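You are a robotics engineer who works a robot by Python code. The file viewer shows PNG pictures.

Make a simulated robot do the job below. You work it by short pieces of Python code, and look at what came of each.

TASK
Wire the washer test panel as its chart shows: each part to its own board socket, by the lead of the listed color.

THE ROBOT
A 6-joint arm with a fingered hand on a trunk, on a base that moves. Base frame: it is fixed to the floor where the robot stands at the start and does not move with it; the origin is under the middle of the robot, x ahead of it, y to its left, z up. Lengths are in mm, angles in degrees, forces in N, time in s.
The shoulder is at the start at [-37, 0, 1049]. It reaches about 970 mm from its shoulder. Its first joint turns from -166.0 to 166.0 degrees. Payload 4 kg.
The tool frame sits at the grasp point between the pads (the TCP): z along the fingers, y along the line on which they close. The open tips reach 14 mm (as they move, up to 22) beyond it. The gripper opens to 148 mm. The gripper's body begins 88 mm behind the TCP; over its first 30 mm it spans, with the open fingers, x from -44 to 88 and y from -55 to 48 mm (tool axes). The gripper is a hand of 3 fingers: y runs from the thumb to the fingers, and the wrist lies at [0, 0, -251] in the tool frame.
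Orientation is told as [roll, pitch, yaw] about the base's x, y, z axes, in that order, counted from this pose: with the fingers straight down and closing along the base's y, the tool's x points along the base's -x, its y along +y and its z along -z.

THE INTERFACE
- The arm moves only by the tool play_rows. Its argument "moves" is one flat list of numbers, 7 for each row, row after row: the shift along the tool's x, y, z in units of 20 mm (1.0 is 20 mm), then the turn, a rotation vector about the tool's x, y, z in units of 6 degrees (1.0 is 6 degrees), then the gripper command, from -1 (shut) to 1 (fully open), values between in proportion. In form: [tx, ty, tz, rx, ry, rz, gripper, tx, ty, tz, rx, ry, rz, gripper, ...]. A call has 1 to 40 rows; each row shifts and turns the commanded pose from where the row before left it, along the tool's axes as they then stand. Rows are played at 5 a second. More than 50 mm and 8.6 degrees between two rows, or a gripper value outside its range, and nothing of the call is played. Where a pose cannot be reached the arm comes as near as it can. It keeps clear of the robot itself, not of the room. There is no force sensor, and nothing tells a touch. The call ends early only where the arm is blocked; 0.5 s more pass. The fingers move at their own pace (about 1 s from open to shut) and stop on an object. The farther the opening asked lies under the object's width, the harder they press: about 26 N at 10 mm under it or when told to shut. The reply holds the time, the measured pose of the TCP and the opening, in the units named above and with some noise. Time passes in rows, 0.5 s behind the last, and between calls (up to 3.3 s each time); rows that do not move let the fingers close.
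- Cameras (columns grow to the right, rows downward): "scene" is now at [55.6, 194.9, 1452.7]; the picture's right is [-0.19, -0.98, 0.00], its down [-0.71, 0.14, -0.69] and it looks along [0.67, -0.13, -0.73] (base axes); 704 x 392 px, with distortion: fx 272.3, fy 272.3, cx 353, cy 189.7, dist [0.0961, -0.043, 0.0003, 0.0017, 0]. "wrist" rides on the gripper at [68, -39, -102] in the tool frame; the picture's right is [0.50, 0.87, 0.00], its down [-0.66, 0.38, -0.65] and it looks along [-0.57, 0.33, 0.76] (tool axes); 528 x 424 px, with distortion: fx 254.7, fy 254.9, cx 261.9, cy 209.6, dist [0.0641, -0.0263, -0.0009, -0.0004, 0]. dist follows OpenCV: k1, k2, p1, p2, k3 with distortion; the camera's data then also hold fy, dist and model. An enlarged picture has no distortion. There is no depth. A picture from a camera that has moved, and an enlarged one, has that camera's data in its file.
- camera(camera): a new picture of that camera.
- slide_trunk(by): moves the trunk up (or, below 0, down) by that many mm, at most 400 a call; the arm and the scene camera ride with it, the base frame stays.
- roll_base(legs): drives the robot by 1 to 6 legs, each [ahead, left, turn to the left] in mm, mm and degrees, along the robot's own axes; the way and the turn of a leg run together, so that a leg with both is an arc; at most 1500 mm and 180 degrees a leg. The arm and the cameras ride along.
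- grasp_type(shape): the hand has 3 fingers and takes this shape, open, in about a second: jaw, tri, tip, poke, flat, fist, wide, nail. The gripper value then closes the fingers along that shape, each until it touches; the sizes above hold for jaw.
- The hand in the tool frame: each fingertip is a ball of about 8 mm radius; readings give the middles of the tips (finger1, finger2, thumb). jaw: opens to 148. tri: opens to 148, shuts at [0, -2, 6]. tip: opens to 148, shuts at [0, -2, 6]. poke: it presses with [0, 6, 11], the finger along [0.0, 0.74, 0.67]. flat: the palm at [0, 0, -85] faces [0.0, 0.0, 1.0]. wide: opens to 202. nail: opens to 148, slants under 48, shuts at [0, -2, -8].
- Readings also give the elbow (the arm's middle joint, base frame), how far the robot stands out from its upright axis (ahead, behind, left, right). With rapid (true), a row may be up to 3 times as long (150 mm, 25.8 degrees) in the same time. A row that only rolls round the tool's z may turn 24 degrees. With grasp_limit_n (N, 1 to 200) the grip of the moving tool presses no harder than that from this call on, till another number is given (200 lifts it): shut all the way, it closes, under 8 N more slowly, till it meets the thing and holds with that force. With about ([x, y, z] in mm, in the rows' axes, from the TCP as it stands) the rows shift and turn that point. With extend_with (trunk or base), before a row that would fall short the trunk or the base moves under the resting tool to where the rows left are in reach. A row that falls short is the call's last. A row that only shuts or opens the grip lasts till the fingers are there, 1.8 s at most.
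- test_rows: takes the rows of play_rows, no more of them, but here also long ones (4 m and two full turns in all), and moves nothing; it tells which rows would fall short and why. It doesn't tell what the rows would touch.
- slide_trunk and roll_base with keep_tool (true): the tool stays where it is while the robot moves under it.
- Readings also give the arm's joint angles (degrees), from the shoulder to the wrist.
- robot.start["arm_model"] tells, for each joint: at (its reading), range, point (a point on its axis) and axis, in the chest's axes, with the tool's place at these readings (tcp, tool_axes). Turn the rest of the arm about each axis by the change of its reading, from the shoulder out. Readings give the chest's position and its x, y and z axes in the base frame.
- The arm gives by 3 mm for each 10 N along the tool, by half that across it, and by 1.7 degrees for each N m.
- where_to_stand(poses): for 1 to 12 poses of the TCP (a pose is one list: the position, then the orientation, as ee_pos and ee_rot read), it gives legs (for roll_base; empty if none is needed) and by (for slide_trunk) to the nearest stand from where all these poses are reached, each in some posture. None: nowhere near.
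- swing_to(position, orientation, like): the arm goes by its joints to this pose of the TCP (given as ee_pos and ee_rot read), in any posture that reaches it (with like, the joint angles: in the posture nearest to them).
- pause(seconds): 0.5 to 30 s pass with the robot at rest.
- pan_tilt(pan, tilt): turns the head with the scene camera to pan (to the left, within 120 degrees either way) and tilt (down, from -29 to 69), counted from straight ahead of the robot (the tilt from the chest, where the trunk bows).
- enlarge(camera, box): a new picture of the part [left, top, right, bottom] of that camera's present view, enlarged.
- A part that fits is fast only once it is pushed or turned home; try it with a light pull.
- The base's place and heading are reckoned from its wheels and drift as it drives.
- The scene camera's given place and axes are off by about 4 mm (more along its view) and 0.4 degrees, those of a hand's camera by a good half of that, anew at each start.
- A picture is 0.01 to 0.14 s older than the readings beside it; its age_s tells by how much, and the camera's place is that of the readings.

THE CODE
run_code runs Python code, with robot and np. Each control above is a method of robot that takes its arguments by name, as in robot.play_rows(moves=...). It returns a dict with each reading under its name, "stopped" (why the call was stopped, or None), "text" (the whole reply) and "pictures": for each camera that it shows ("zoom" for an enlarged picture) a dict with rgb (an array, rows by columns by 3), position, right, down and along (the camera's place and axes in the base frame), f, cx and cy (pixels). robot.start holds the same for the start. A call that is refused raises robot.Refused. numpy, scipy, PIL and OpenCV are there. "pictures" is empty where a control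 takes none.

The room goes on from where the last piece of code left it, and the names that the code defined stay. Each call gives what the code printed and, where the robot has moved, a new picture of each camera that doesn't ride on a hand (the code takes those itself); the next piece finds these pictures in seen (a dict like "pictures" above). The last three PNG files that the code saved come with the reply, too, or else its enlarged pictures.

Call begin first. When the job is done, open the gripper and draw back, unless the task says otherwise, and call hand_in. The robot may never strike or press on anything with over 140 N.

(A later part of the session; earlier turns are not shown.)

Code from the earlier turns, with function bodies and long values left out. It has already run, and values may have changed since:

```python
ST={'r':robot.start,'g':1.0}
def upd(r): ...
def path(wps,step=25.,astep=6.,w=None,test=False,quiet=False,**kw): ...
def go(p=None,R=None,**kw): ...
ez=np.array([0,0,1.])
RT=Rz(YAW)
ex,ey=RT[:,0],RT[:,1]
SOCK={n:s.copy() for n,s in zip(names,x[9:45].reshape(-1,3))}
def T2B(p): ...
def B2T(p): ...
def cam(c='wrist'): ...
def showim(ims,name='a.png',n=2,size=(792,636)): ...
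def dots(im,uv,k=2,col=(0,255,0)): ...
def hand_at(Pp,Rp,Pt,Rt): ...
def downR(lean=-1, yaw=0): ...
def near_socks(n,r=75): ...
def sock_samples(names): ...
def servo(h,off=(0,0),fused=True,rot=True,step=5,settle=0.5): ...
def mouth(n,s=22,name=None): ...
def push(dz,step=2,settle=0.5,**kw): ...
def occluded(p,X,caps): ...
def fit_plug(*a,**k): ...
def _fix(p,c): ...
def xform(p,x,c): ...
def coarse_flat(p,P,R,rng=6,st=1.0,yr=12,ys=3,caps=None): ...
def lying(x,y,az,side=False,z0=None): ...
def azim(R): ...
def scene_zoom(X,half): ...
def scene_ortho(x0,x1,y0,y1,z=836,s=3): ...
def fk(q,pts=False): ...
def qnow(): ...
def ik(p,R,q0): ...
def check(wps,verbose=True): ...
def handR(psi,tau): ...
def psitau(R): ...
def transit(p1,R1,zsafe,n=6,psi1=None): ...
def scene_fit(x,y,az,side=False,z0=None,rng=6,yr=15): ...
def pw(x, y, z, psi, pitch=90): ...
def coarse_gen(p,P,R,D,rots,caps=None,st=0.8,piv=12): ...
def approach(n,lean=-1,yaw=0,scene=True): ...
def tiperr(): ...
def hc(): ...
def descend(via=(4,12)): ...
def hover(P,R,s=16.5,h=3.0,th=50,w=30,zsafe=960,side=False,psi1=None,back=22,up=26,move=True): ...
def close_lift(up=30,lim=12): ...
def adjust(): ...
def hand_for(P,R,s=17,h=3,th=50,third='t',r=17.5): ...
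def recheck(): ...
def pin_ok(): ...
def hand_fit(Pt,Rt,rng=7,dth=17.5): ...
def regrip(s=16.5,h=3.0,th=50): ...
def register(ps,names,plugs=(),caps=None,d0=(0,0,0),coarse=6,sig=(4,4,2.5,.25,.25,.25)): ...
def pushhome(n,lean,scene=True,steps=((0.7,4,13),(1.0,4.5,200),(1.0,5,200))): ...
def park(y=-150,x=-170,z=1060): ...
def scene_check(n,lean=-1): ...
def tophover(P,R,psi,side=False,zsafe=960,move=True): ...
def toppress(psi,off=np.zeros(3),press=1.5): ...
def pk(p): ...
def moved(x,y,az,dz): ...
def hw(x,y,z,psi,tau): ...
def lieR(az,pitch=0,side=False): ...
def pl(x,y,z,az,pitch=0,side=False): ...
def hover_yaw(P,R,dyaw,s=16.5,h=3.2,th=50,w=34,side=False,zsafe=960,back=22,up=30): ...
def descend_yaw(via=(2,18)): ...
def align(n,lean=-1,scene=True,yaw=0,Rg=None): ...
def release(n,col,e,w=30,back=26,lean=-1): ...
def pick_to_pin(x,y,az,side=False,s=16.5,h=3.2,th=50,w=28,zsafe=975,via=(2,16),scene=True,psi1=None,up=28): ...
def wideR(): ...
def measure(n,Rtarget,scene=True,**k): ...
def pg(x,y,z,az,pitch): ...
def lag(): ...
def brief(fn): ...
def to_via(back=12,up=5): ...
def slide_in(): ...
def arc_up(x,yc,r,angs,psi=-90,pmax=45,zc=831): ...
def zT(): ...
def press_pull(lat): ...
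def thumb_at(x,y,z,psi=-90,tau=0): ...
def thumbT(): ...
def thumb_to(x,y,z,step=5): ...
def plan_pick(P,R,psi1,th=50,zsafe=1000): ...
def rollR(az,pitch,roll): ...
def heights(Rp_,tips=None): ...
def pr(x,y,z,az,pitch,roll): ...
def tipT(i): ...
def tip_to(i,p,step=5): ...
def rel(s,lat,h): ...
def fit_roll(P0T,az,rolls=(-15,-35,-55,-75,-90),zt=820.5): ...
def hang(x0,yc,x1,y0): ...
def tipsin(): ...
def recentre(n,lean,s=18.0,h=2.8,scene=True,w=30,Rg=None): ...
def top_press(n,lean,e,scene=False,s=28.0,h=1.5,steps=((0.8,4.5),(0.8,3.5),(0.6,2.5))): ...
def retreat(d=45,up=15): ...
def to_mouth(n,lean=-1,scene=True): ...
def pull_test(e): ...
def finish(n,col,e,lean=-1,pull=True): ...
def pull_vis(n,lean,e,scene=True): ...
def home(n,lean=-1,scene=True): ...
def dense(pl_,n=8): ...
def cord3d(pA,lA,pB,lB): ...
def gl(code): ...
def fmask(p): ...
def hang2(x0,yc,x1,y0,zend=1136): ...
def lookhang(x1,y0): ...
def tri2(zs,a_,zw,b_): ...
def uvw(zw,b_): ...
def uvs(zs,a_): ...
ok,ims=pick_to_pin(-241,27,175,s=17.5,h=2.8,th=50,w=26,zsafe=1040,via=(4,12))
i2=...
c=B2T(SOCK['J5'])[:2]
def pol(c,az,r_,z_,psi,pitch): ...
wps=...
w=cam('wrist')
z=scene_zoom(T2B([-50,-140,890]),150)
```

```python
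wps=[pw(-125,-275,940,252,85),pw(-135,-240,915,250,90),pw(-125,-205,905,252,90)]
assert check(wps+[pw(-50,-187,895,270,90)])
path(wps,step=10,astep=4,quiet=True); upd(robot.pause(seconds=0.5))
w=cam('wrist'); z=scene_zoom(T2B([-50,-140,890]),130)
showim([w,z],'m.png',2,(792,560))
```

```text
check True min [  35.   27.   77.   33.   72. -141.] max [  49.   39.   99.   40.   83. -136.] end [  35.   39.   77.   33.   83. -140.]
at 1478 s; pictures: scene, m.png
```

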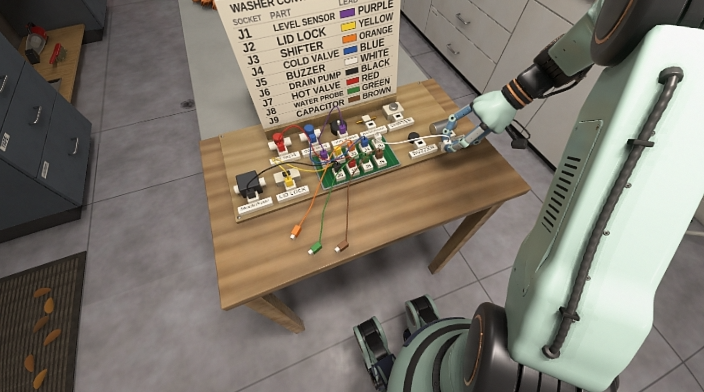

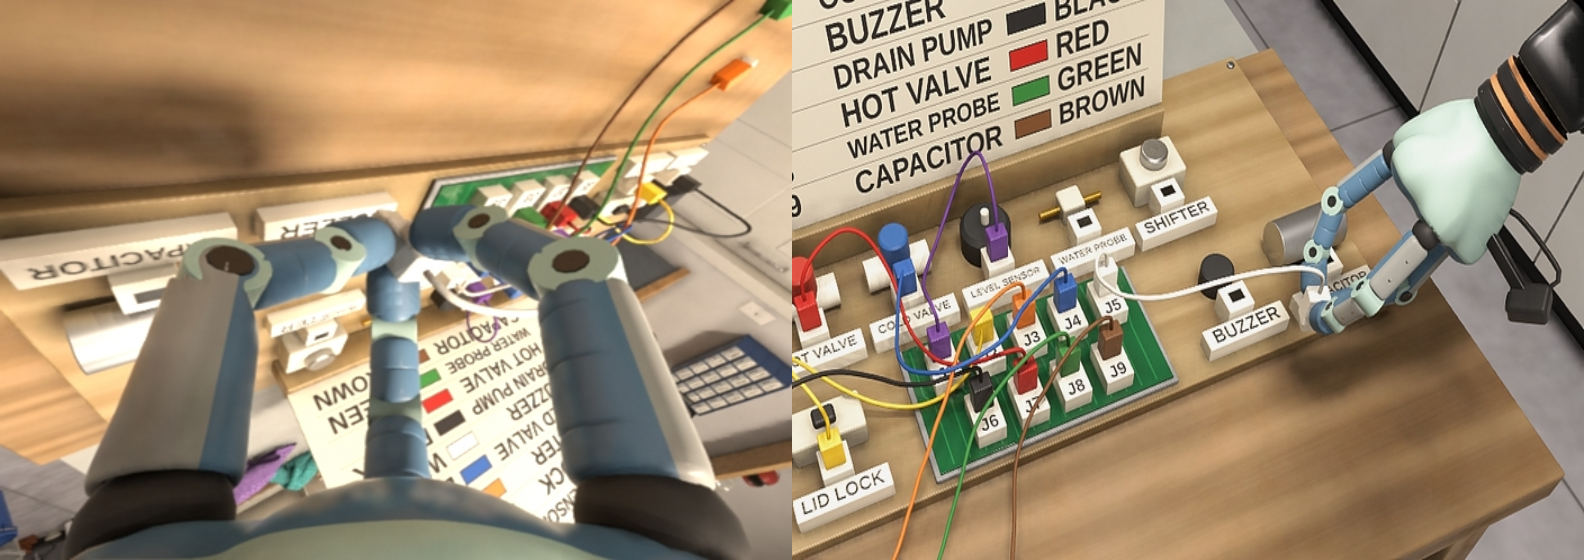

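```python
wps=[pw(-90,-193,902,262,90),pw(-50.2,-187,890,270,90)]
path(wps,step=9,astep=4,quiet=True); upd(robot.pause(seconds=0.5))
w=cam('wrist'); z=scene_zoom(T2B([-50,-140,890]),100)
showim([w,z],'m.png',2,(792,560))
```

```text
at 1481 s; pictures: scene, m.png
```

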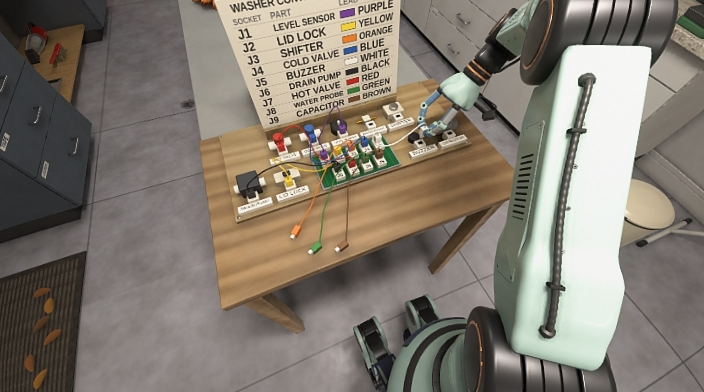

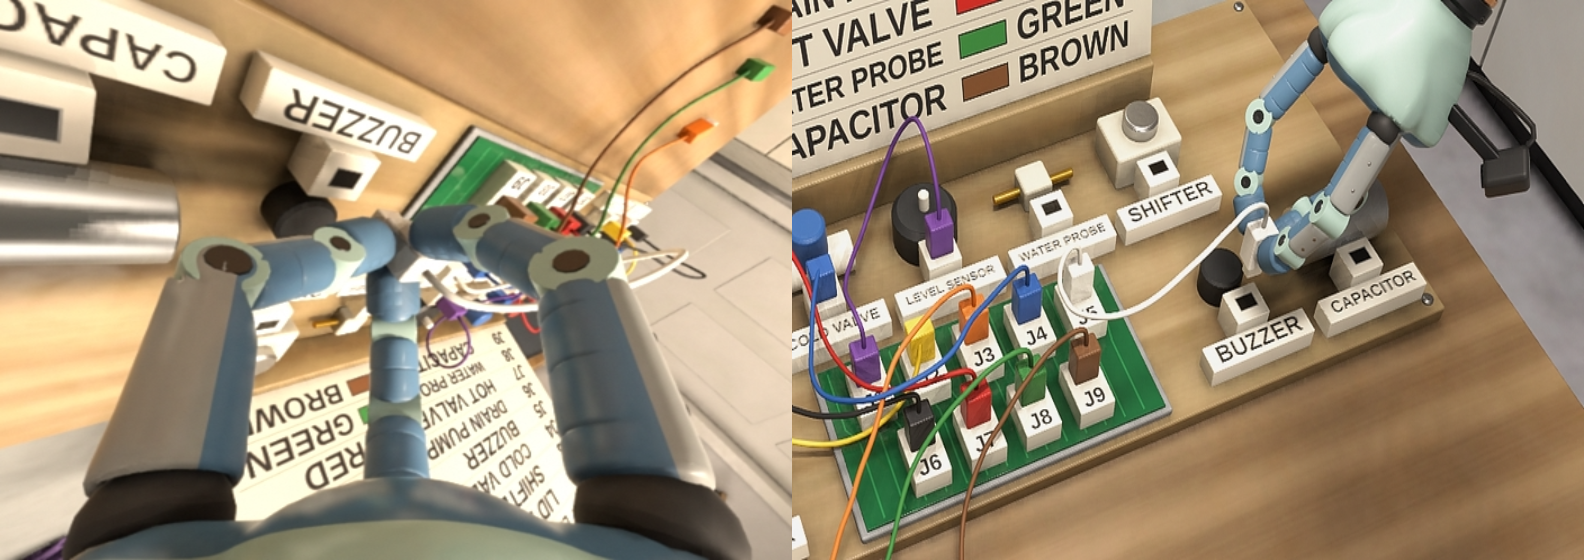

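```python
ok=to_mouth('BUZZER')
```

```text
in hand [-1.  -2.  20.4] theta 54.8 a [ 0.  -0.6  0.8] n [-1. -0. -0.] [0.68] [129] 
  tips in plug [[-16.4, -14.1, 3.5], [-16.9, 9.8, 4.0], [-9.5, -0.5, 16.5]]
wrist: reg [-0.9  3.4  1.4] n168 inl1.00 | plug Pt [-0.8 -1.8 20. ] [0.65] [117] rel [-1.1  1.6 19.5] ang [ 1.4 -0.7 -1.2]
   scene: reg [ 5.5 -2.2 -2.4] n103 inl0.57 | [0.72, 0.54] [120, 137] toward cam 0.70 rel [-1.4  1.1 19.9] ang [ 2.4 -1.1 -1.2]
wrist: reg [-0.4  2.2  2.3] n120 inl0.74 | plug Pt [-0.6 -2.3 19.5] [0.79] [120] rel [ 0.3 -0.3 11.3] ang [-1.2  0.3  0.6]
   scene: reg [ 5.7 -2.4 -2.6] n92 inl0.65 | [0.75, 0.55] [119, 143] toward cam 0.21 rel [ 0.2 -0.5 11.4] ang [-0.8 -0.3  0.4]
aligned [ 0.3 -0.6  2.5]
align True
wrist: reg [2.4 2.5 1.9] n115 inl0.97 | plug Pt [-0.7 -1.8 19.8] [0.87] [103] rel [0.6 1.  8.2] ang [ 1.  -0.8  1.2]
   scene: reg [ 5.7 -2.1 -2.2] n82 inl0.59 | [0.65, 0.5] [102, 123] toward cam 0.41 rel [0.6 0.6 8.4] ang [-0.5 -0.3 -0.4]
   hand-cmd [0.5 0.2 0.8] tips [[13.1, 5.0, 5.0], [-10.8, 4.2, 4.2], [0.3, -10.2, 3.3]]
   tips in plug [[-16.5, -13.3, 2.5], [-16.1, 10.7, 2.9], [-9.5, -0.3, 15.9]]
tip [ 0.6  0.5 -0.5]
at 1486 s; pictures: scene, a.png, m.png
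```

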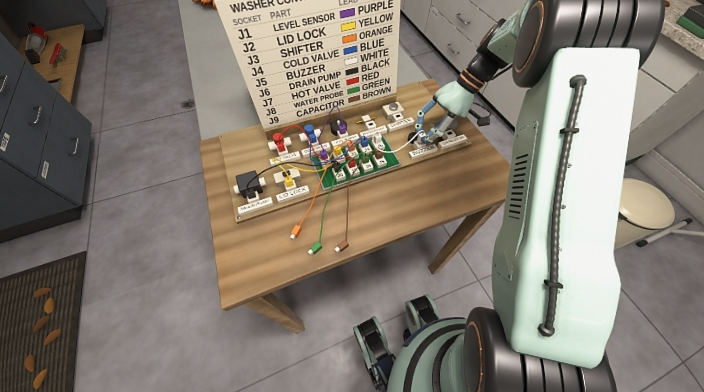

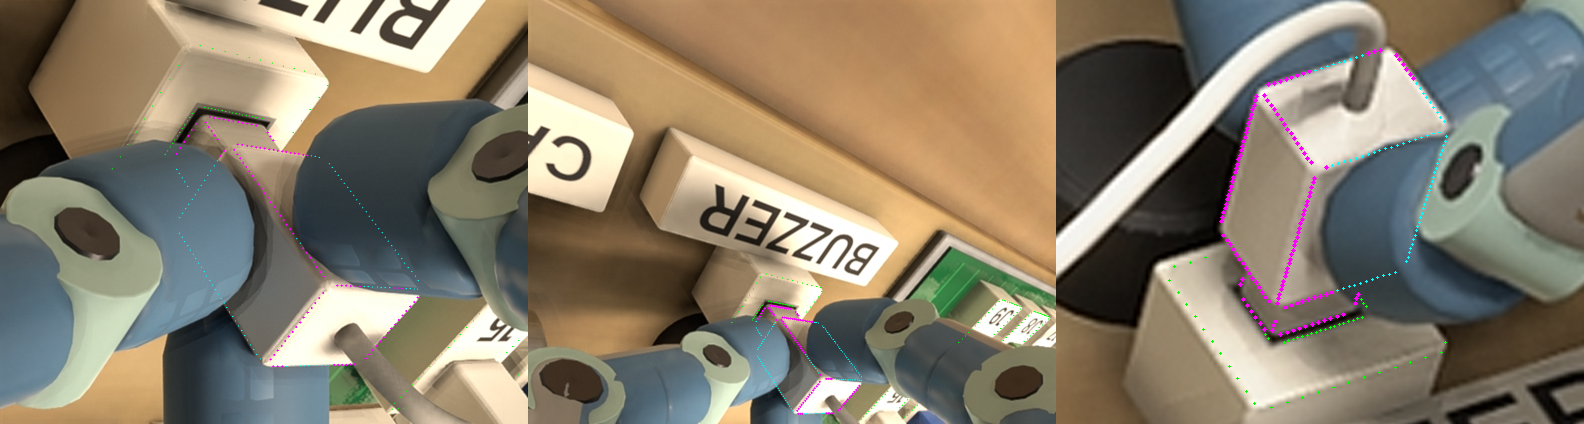

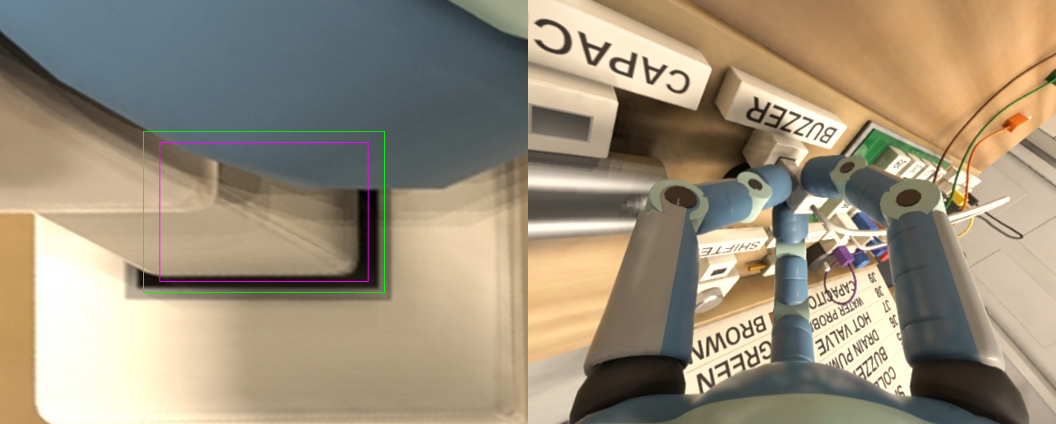

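```python
e=home('BUZZER')
```

```text
wrist: reg [0.3 2.7 1.5] n74 inl0.96 | plug Pt [ 0.1 -1.  19.2] [0.83] [113] rel [-0.4  1.2  6.3] ang [4.1 0.6 2.7]
   scene: reg [ 5.5 -1.9 -2.1] n78 inl0.54 | [0.62, 0.58] [96, 119] toward cam -0.04 rel [0.5 0.7 6.3] ang [ 0.6 -1.8 -0.4]
   hand-cmd [ 0.2 -1.1  2.7] tips [[12.8, 6.0, 3.4], [-10.5, 5.2, 3.9], [0.5, -10.7, 2.6]]
wrist: reg [-1.   3.4  3. ] n59 inl0.95 | plug Pt [ 0.7 -1.  17.7] [0.74] [105] rel [-1.2 -0.1  5. ] ang [3.4 1.5 1.4]
   scene: reg [ 5.2 -1.8 -2.1] n60 inl0.55 | [0.8, 0.45] [95, 96] toward cam 0.81 rel [-1.2 -0.8  5.6] ang [3.  0.4 0.9]
   hand-cmd [-0.1 -3.   4.7] tips [[12.4, 4.7, 4.1], [-10.3, 4.1, 4.3], [-0.4, -7.0, 1.9]]
wrist: reg [ 3.   7.5 -1.3] n42 inl0.93 | plug Pt [-0.5 -2.  17.5] [0.67] [89] rel [ 4.   5.6 -3.5] ang [-2.9  1.2  3.7]
   scene: reg [ 5.3 -1.9 -2.1] n60 inl0.50 | [0.55, 0.24] [71, 144] toward cam 2.52 rel [ 3.   3.5 -2.3] ang [-5.6  0.9  1.5]
   hand-cmd [4.  1.6 1.1] tips [[12.4, 4.7, 4.1], [-11.0, 4.0, 3.0], [0.8, -8.1, 0.9]]
   tips in plug [[-14.6, -13.1, 2.4], [-15.3, 10.3, 4.0], [-9.7, -1.6, 14.8]]
at 1490 s; pictures: scene, a.png
```

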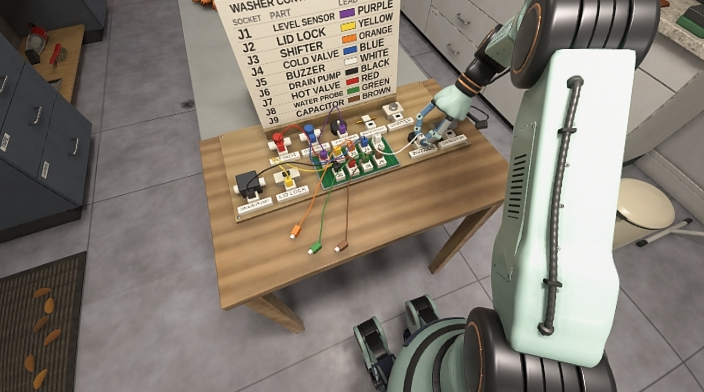

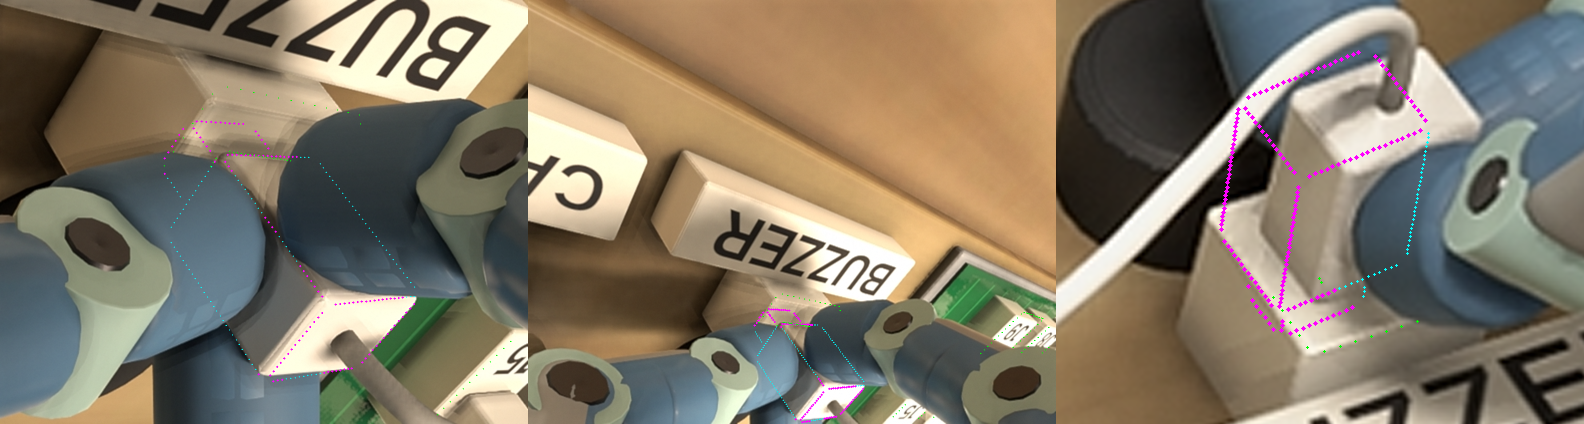

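```python
ST['dw']=RT@np.array([-0.5,2.8,2.5])
measure('BUZZER',downR(-1),True,coarse=2.5); e=hc(); print(lag())
im,zq=mouth('BUZZER')
z=scene_zoom(SOCK['BUZZER']+ez*10,25)
showim([im,z],'m.png',2,(700,480))
```

```text
wrist: reg [-0.4  2.4  2.7] n37 inl0.81 | plug Pt [-0.4 -1.3 18.3] [0.81] [97] rel [0.5 1.3 0.3] ang [-0.1  0.8  2.9]
   scene: reg [ 5.3 -1.9 -2.1] n60 inl0.50 | [0.41, 0.53] [79, 105] toward cam 0.10 rel [0.7 1.  0.3] ang [-0.9 -2.   3. ]
   hand-cmd [ 0.6 -3.4  5.2] tips [[12.4, 4.7, 4.1], [-11.0, 4.0, 3.0], [0.8, -8.1, 0.9]]
[ 0.5 -6.2  2.6]
at 1490 s; pictures: a.png, m.png
```

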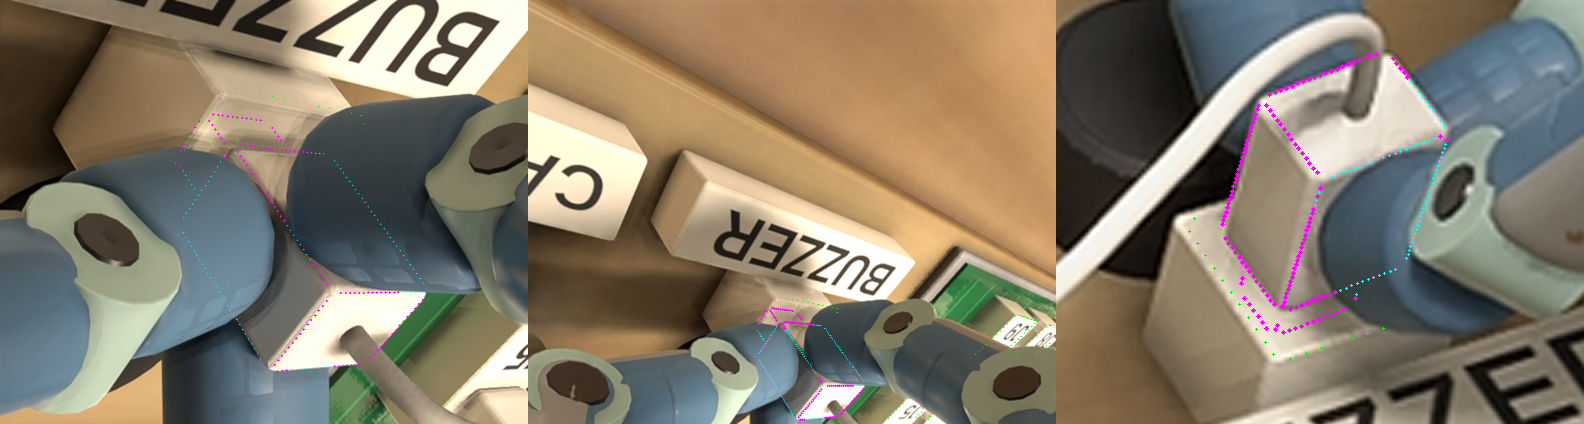

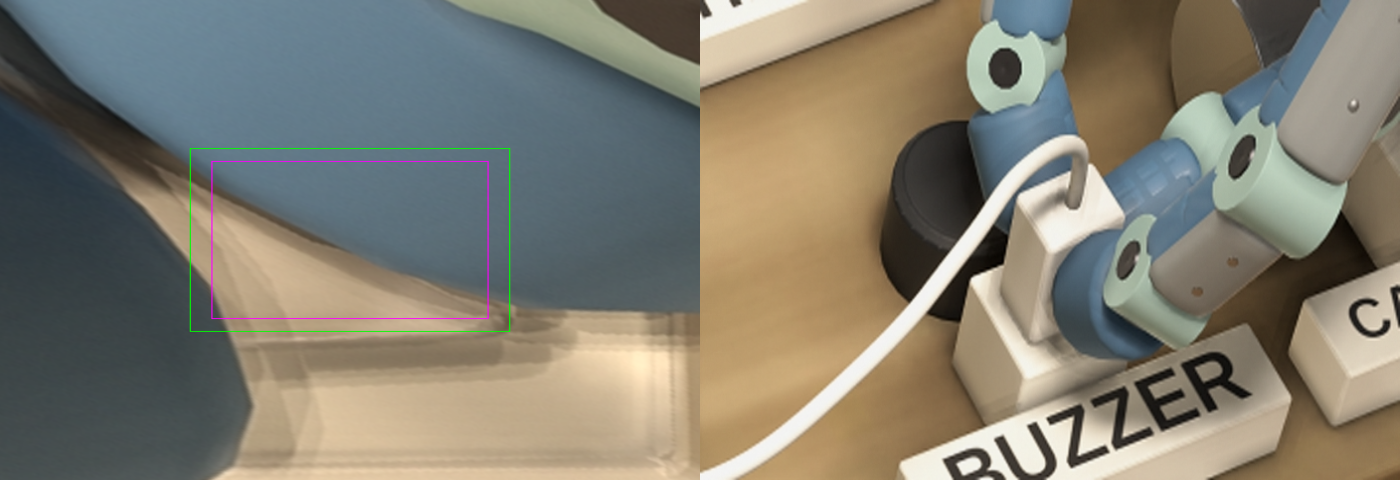

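```python
e=pushhome('BUZZER',-1,scene=True,steps=((1.0,2.0,200),))
e=pull_vis('BUZZER',-1,e)
print(lag())
```

```text
wrist: reg [-0.5  2.4  2.9] n32 inl0.94 | plug Pt [-0.5 -1.2 18.1] [0.75] [96] rel [0.4 1.4 0.2] ang [0.1 0.5 3. ]
   scene: reg [ 5.2 -1.8 -2.1] n60 inl0.50 | [0.5, 0.55] [86, 105] toward cam 0.24 rel [0.2 1.1 0.1] ang [-0.5 -0.9  2.3]
   hand-cmd [ 0.4 -4.4  7. ] tips [[12.4, 4.7, 4.1], [-11.0, 4.0, 3.0], [0.8, -8.1, 0.9]]
wrist: reg [0.5 3.1 1.6] n37 inl0.89 | plug Pt [ 0.4  1.1 19.1] [0.56] [72] rel [-0.4  3.8  2.7] ang [-0.8  0.1  0.9]
   scene: reg [ 5.3 -1.8 -2.1] n60 inl0.55 | [0.41, 0.52] [70, 124] toward cam 1.97 rel [-2.   2.7  3.5] ang [-2.2 -0.4  0.4]
   hand-cmd [ 0.3  0.  -1.5] tips [[12.4, 4.7, 4.1], [-10.9, 3.2, 2.7], [0.0, -8.7, 1.6]]
wrist: reg [0.5 2.7 3.2] n67 inl0.75 | plug Pt [ 0.2  0.9 20.8] [0.58] [69] rel [0.1 4.7 2.4] ang [-4.9  0.2  2.4]
   scene: reg [ 5.2 -1.8 -2.1] n60 inl0.53 | [0.55, 0.43] [69, 150] toward cam -1.88 rel [1.2 6.  1.5] ang [-3.4 -2.2  1.7]
   hand-cmd [ 0.6  0.1 -1.6] tips [[12.4, 4.7, 4.1], [-10.9, 3.2, 2.7], [0.0, -8.7, 1.6]]
wrist: reg [2.1 5.8 1.4] n23 inl0.83 | plug Pt [-1.2 -1.4 19. ] [0.56] [86] rel [ 2.   5.6 -1.3] ang [-3.9  0.6  1.3]
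   scene: reg [ 5.2 -1.8 -2.1] n60 inl0.50 | [0.63, 0.37] [75, 130] toward cam 1.37 rel [ 1.2  4.7 -0.7] ang [-3.3 -1.8  1.1]
   hand-cmd [ 1.3 -0.4  6.3] tips [[12.4, 4.7, 4.1], [-11.1, 4.1, 2.9], [-0.5, -7.3, 2.4]]
[ 1.1 -7.8  5. ]
at 1498 s; pictures: scene, a.png
```

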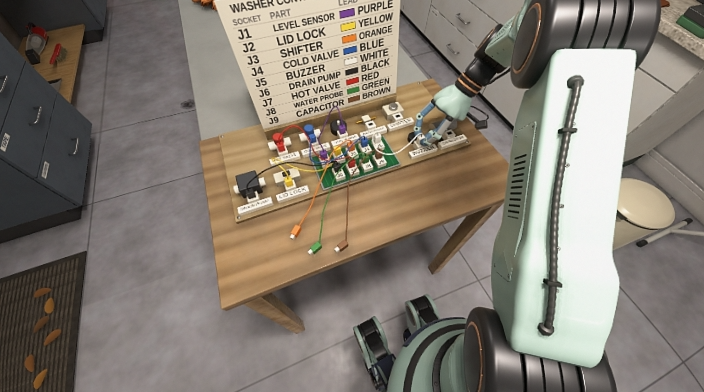

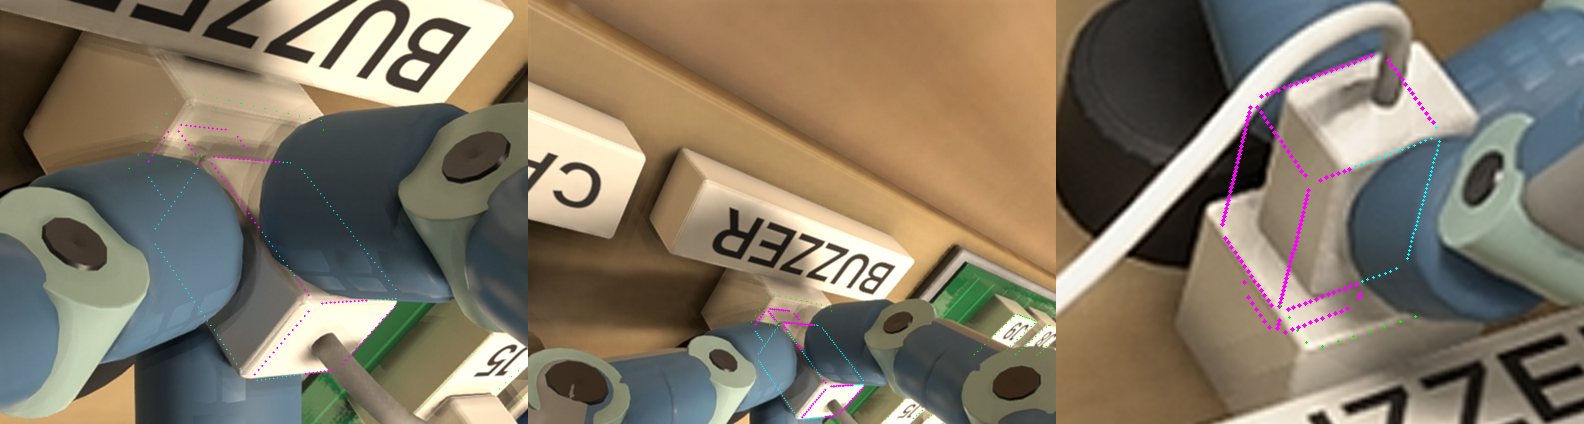

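```python
e=RT@np.array([0.4,-4.4,7.0])
ims=release('BUZZER','white',e)
w1=cam('wrist')
retreat(45,25)
w2=cam('wrist')
park(y=-260,x=-150)
i0=scene_check('BUZZER',-1)
z=scene_zoom(T2B([-50,-110,890]),110)
showim([w1,w2,i0,z],'m.png',2,(792,500))
```

```text
seated BUZZER [-0.1  0.7  0. ] ang [0.3 2.3 0.3] [0.61]
at 1508 s; pictures: scene, m.png
```

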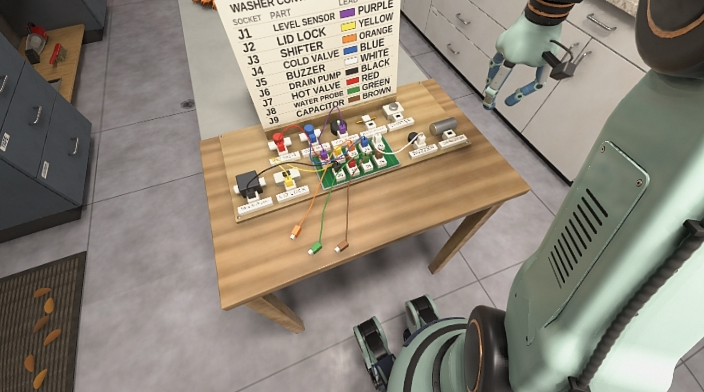

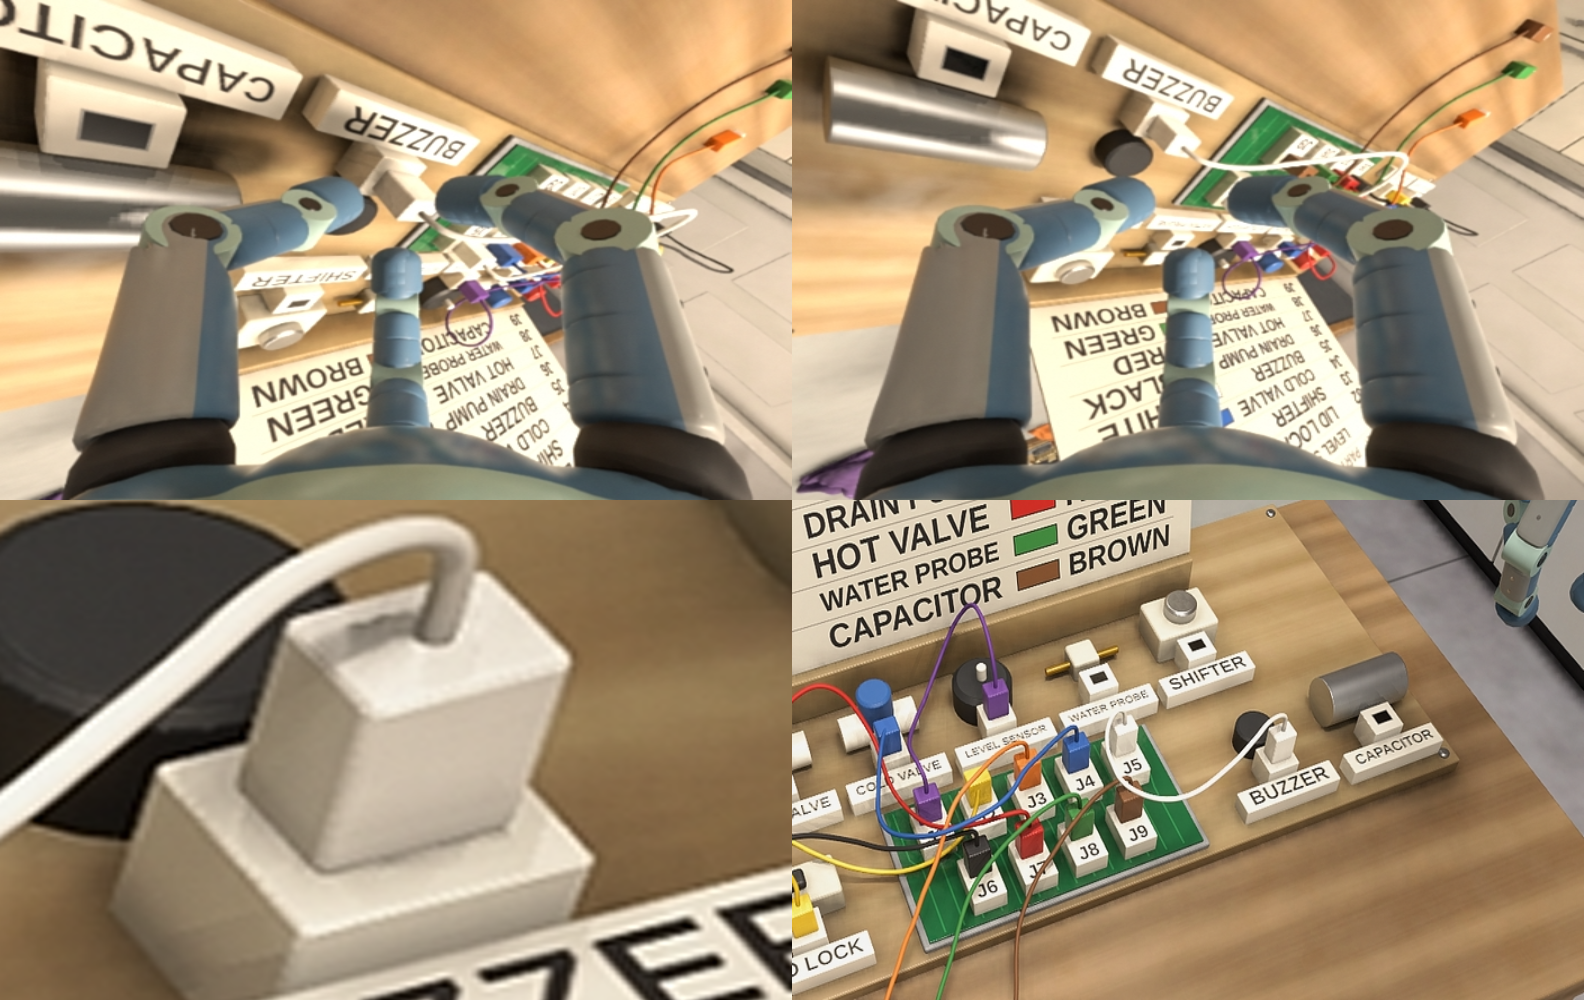

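```python
ok,ims=pick_to_pin(-246,128,106,s=18,h=2.6,th=50,w=26,zsafe=1040,via=(4,12))
print(ok, lag())
showim(ims,'m.png',3,(528,424))
```

```text
scene fit [-246.3  128.2  830.5] 106.3 [0.69]
hover fit [-251.4  131.5  829.4] 105.8 [0.92] [159] vs prior [-5.1  3.3 -1.1] tips [[17.9, 10.0, 6.4], [-18.1, 10.2, 6.3], [0.0, -21.2, 6.5]]
pinch point in plug (a,n,up) [-17.4   0.7   2.3] [0.71] tips [[17.9, 10.0, 6.4], [-18.1, 10.2, 6.3], [0.0, -21.2, 6.5]]
True [0.9 0.1 0.4]
at 1518 s; pictures: scene, m.png
```

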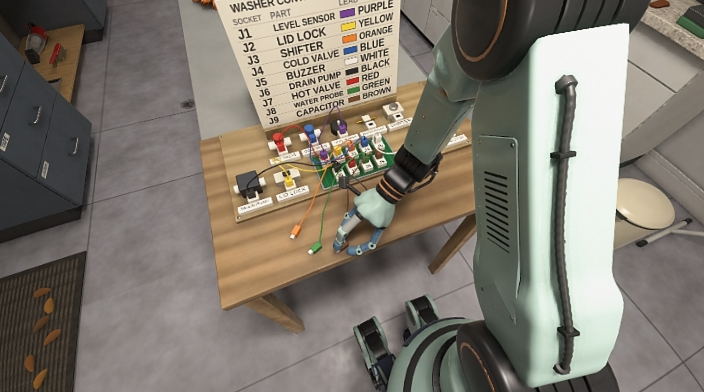

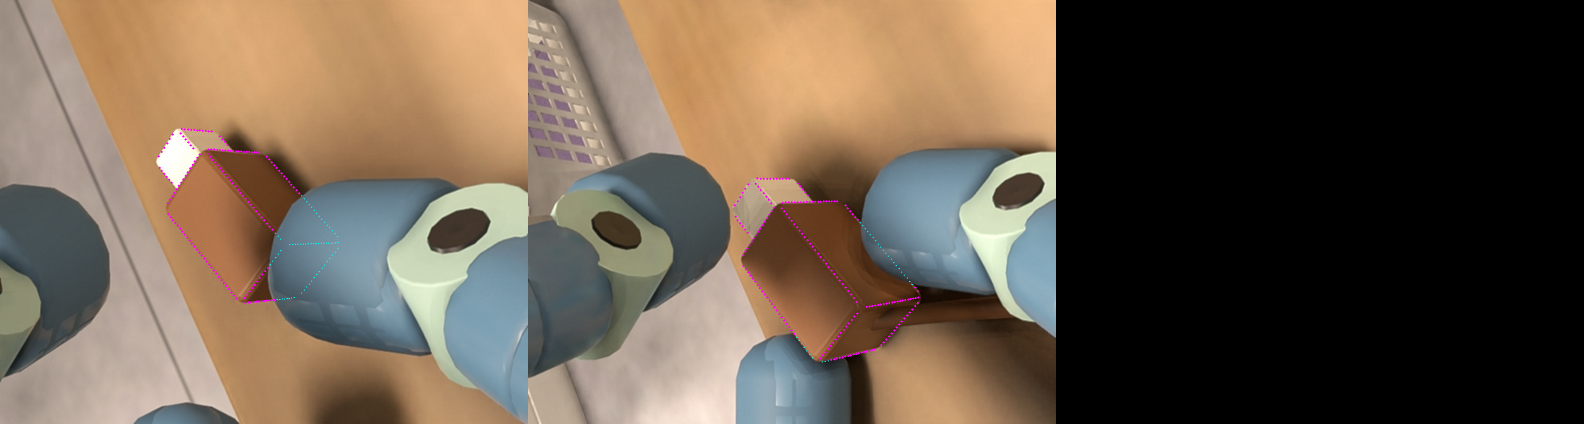

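```python
i2=close_lift(30)
showim(i2+[cam('wrist')],'m.png',2,(792,636))
```

```text
closed 12.8 [[12.6, 5.6, 4.7], [-12.2, 3.8, 4.7], [-0.2, -9.1, 3.1]]
in hand [-1.5 -1.7 21.2] theta 54.0 a [ 0.  -0.6  0.8] n [-1.  0.  0.] [0.82] [125] 
  tips in plug [[-17.4, -13.5, 3.0], [-16.6, 10.6, 4.3], [-10.7, -1.8, 16.8]]
at 1523 s; pictures: scene, m.png
```

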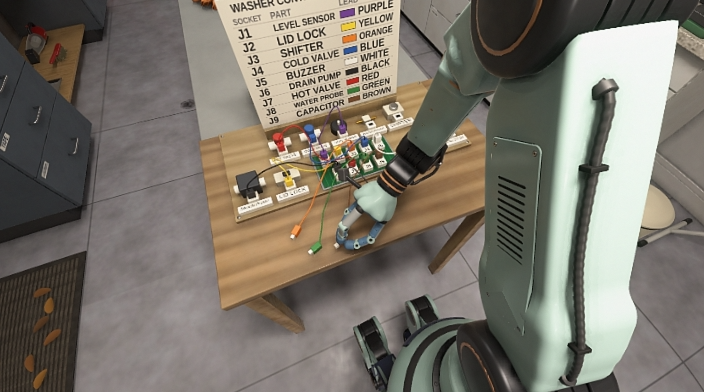

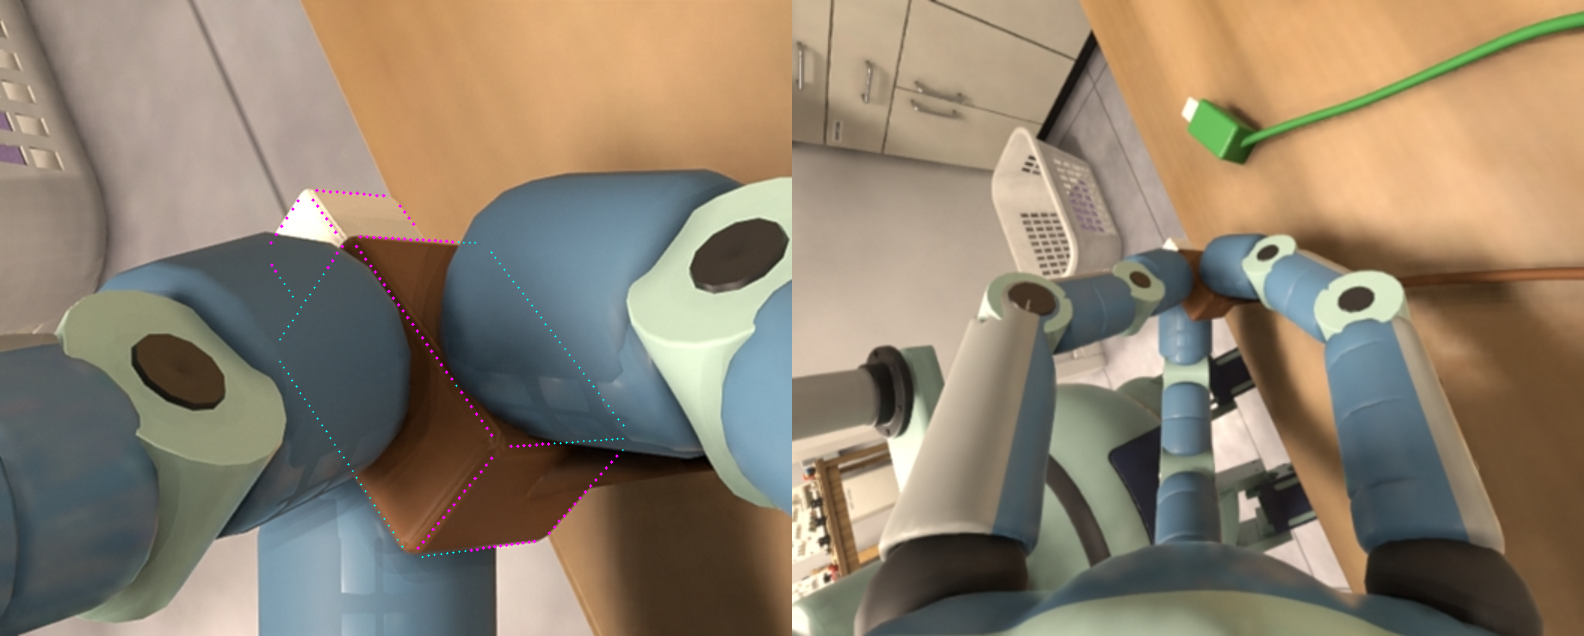

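```python
c=B2T(SOCK['J9'])[:2]
wps=[pol(c,137,268,880,122,10),pol(c,142,255,895,140,22),pol(c,158,232,903,160,36),pol(c,180,220,905,184,46),pol(c,202,228,905,207,56),pol(c,222,238,905,228,68),pol(c,242,240,905,250,80)]
assert check(wps+[pol(c,258,235,900,264,88),pw(-50.2,-280.5,890,270,90)])
path(wps,step=14,astep=5,quiet=True); upd(robot.pause(seconds=0.5))
w=cam('wrist'); z=scene_zoom(T2B([-70,-140,890]),150)
showim([w,z],'m.png',2,(792,560))
```

```text
check True min [  -1.   -7.   61.   -1.   38. -144.] max [ 51.  48. 138.  46.  91.  26.] end [  43.   48.   61.   32.   91. -141.]
at 1532 s; pictures: scene, m.png
```

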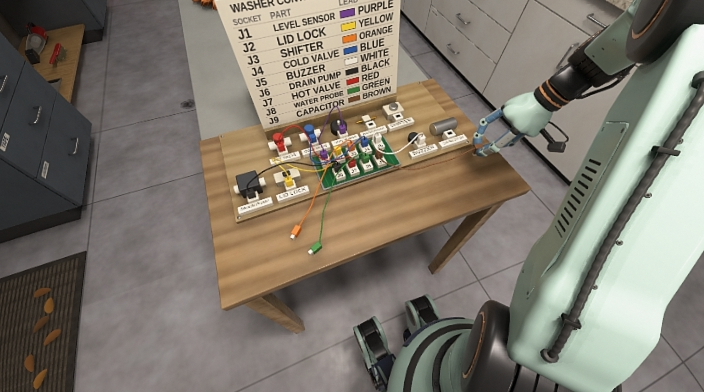

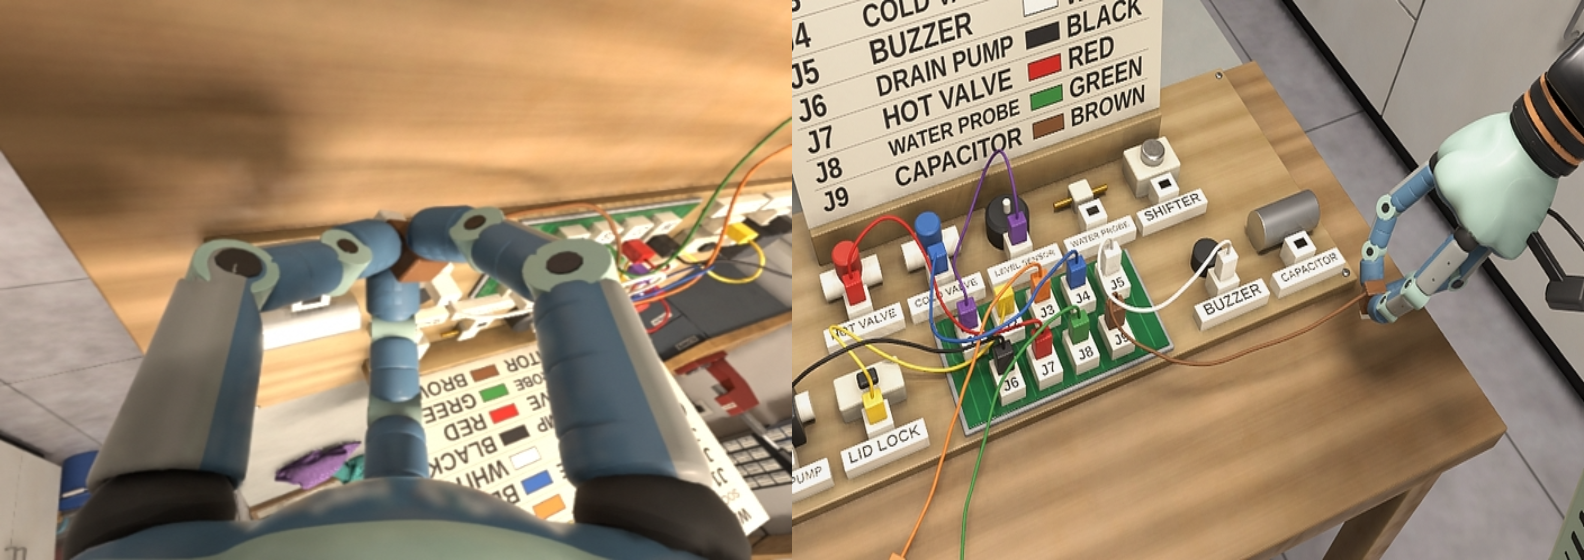

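```python
path([pol(c,258,235,900,264,88),pw(-50.2,-280.5,890,270,90)],step=10,astep=4,quiet=True); upd(robot.pause(seconds=0.5))
ok=to_mouth('CAP')
```

```text
in hand [-1.4 -0.5 21.4] theta 58.6 a [ 0.  -0.5  0.9] n [-1.  0.  0.] [0.83] [116] 
  tips in plug [[-16.2, -14.6, 4.4], [-17.8, 10.3, 3.9], [-10.3, -1.3, 15.6]]
wrist: reg [-0.3  4.3  1.1] n120 inl1.00 | plug Pt [-1.5 -1.1 21.5] [0.86] [111] rel [ 0.2  3.7 19.5] ang [-0.6  0.2  0. ]
   scene: reg [ 5.4 -1.8 -2.1] n44 inl0.68 | [0.79, 0.57] [111, 127] toward cam 1.86 rel [-0.5  2.3 20.5] ang [ 0.9  0.8 -1.6]
wrist: reg [-0.1  4.9  2.1] n68 inl0.94 | plug Pt [-1.8 -0.7 22. ] [0.67] [90] rel [1.4 2.8 9.6] ang [-1.7 -1.7  2.1]
   scene: reg [ 5.4 -2.  -1.9] n27 inl0.81 | [0.74, 0.54] [119, 123] toward cam 3.00 rel [ 0.1  0.6 11.2] ang [-0.5 -0.6  1. ]
aligned [0.2 0.5 2.4]
align True
wrist: reg [1.1 6.9 0.6] n59 inl0.90 | plug Pt [-2.2 -0.1 22.3] [0.73] [75] rel [3.1 4.6 4.3] ang [ 0.4 -2.8  1.6]
   scene: reg [ 5.7 -2.3 -1.9] n24 inl0.88 | [0.59, 0.34] [75, 123] toward cam 0.99 rel [2.7 3.8 4.8] ang [-0.6 -2.2  0.1]
   hand-cmd [ 1.6  1.7 -1.6] tips [[11.6, 4.8, 5.3], [-12.2, 3.8, 4.8], [-0.1, -8.4, 2.5]]
   tips in plug [[-17.3, -13.5, 4.2], [-16.9, 10.3, 5.5], [-13.0, -2.0, 17.1]]
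tip [ 3.1  3.7 -4.1]
at 1540 s; pictures: scene, a.png, m.png
```

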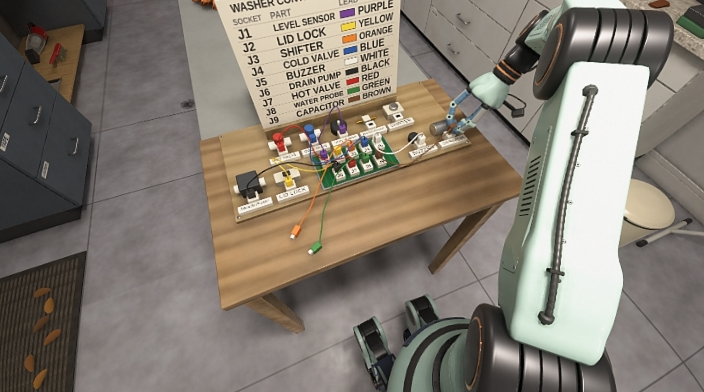

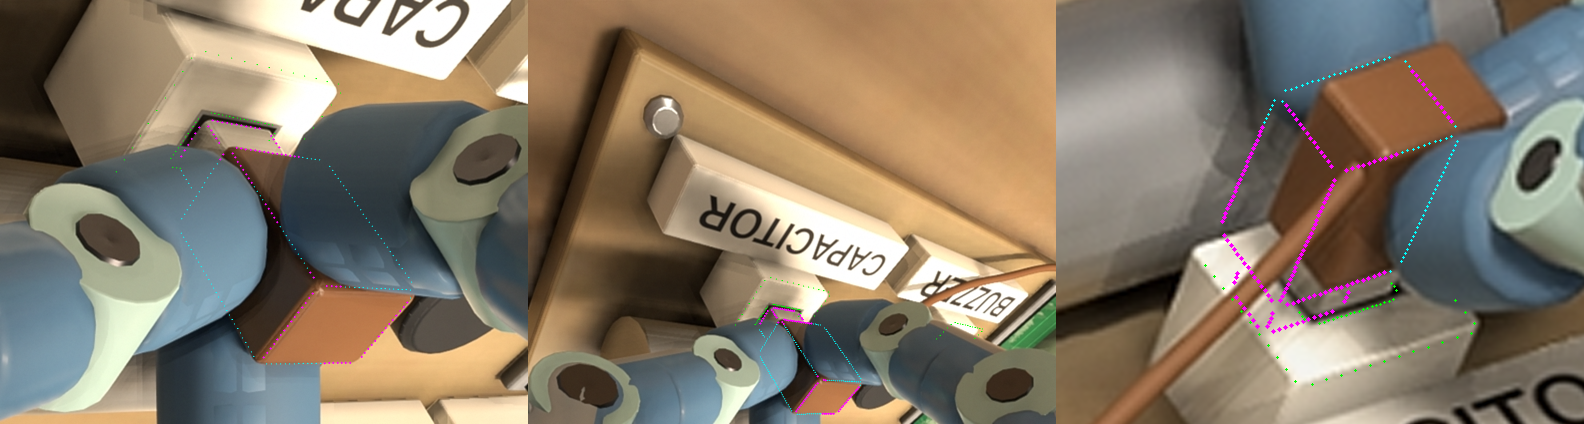

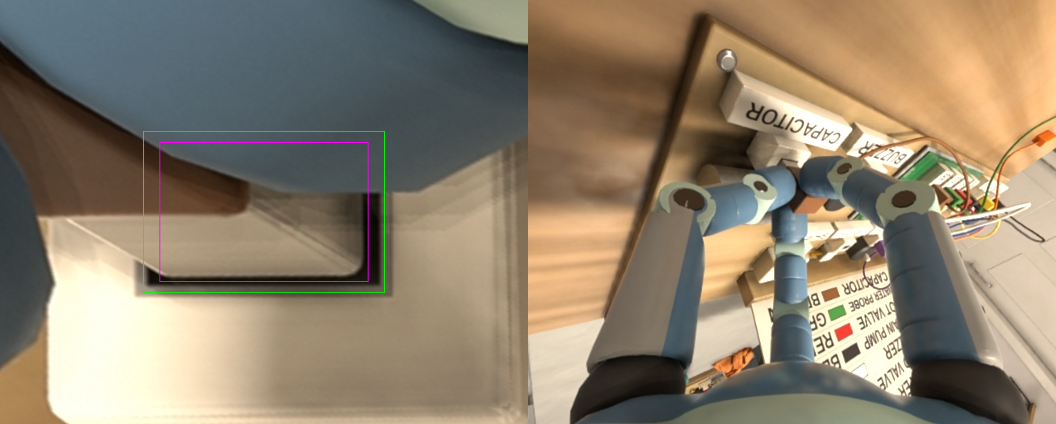

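```python
def mlag(n=4):
    L=[]
    for i in range(n):
        upd(robot.pause(seconds=0.5)); L.append(lag())
    return np.mean(L,0)
L0=mlag(2); z0=zT().copy(); print('base',L0,z0)
ST['g']=-1.0
for dy,dz,lim in ((1.1,4.8,13),(1.5,4.5,200),(1.8,4.5,200)):
    go(ST['cp']-ey*dy-ez*dz,None,step=2,quiet=True,grasp_limit_n=lim)
    L=mlag(1); print(L-L0, zT()-z0, ST['r']['fingertips'])
ST['dw']=RT@np.array([-0.8,4.0,2.5])
measure('CAP',downR(-1),True,coarse=2.5); e=hc()
im,zq=mouth('CAP')
z=scene_zoom(SOCK['CAP']+ez*10,25)
showim([im,z],'m.png',2,(700,480))
```

```text
base [-0.2 -5.3 -1.2] [ -51.4 -294.2  880.2]
[ 0.1 -1.2  2.2] [ 0.1 -2.3 -2.5] [[12.8, 5.0, 5.4], [-12.0, 4.6, 4.7], [-0.1, -8.2, 3.1]]
[ 2.1 -1.   3.8] [ 2.1 -3.6 -5.4] [[11.0, 4.7, 3.8], [-12.4, 5.2, 3.7], [-0.8, -6.2, 2.2]]
[ 1.1 -0.5  4.8] [ 1.1 -4.9 -9. ] [[11.2, 5.5, 3.5], [-12.4, 5.2, 3.7], [0.2, -4.3, 2.5]]
wrist: reg [0.2 4.6 2.8] n0 inl0.00 | plug Pt [-2.2 -0.5 22.4] [0.47] [40] rel [ 1.3 -1.9 -2.5] ang [-3.2 -3.   1.7]
   scene: reg [ 5.3 -2.3 -1.9] n9 inl0.67 | [0.42, 0.32] [43, 90] toward cam 1.21 rel [ 1.  -2.5 -1.4] ang [-1.5 -6.4  1.7]
   hand-cmd [-0.3 -0.2  5.7] tips [[11.2, 5.5, 3.5], [-12.4, 5.2, 3.7], [0.2, -4.3, 2.5]]
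at 1546 s; pictures: scene, a.png, m.png
```

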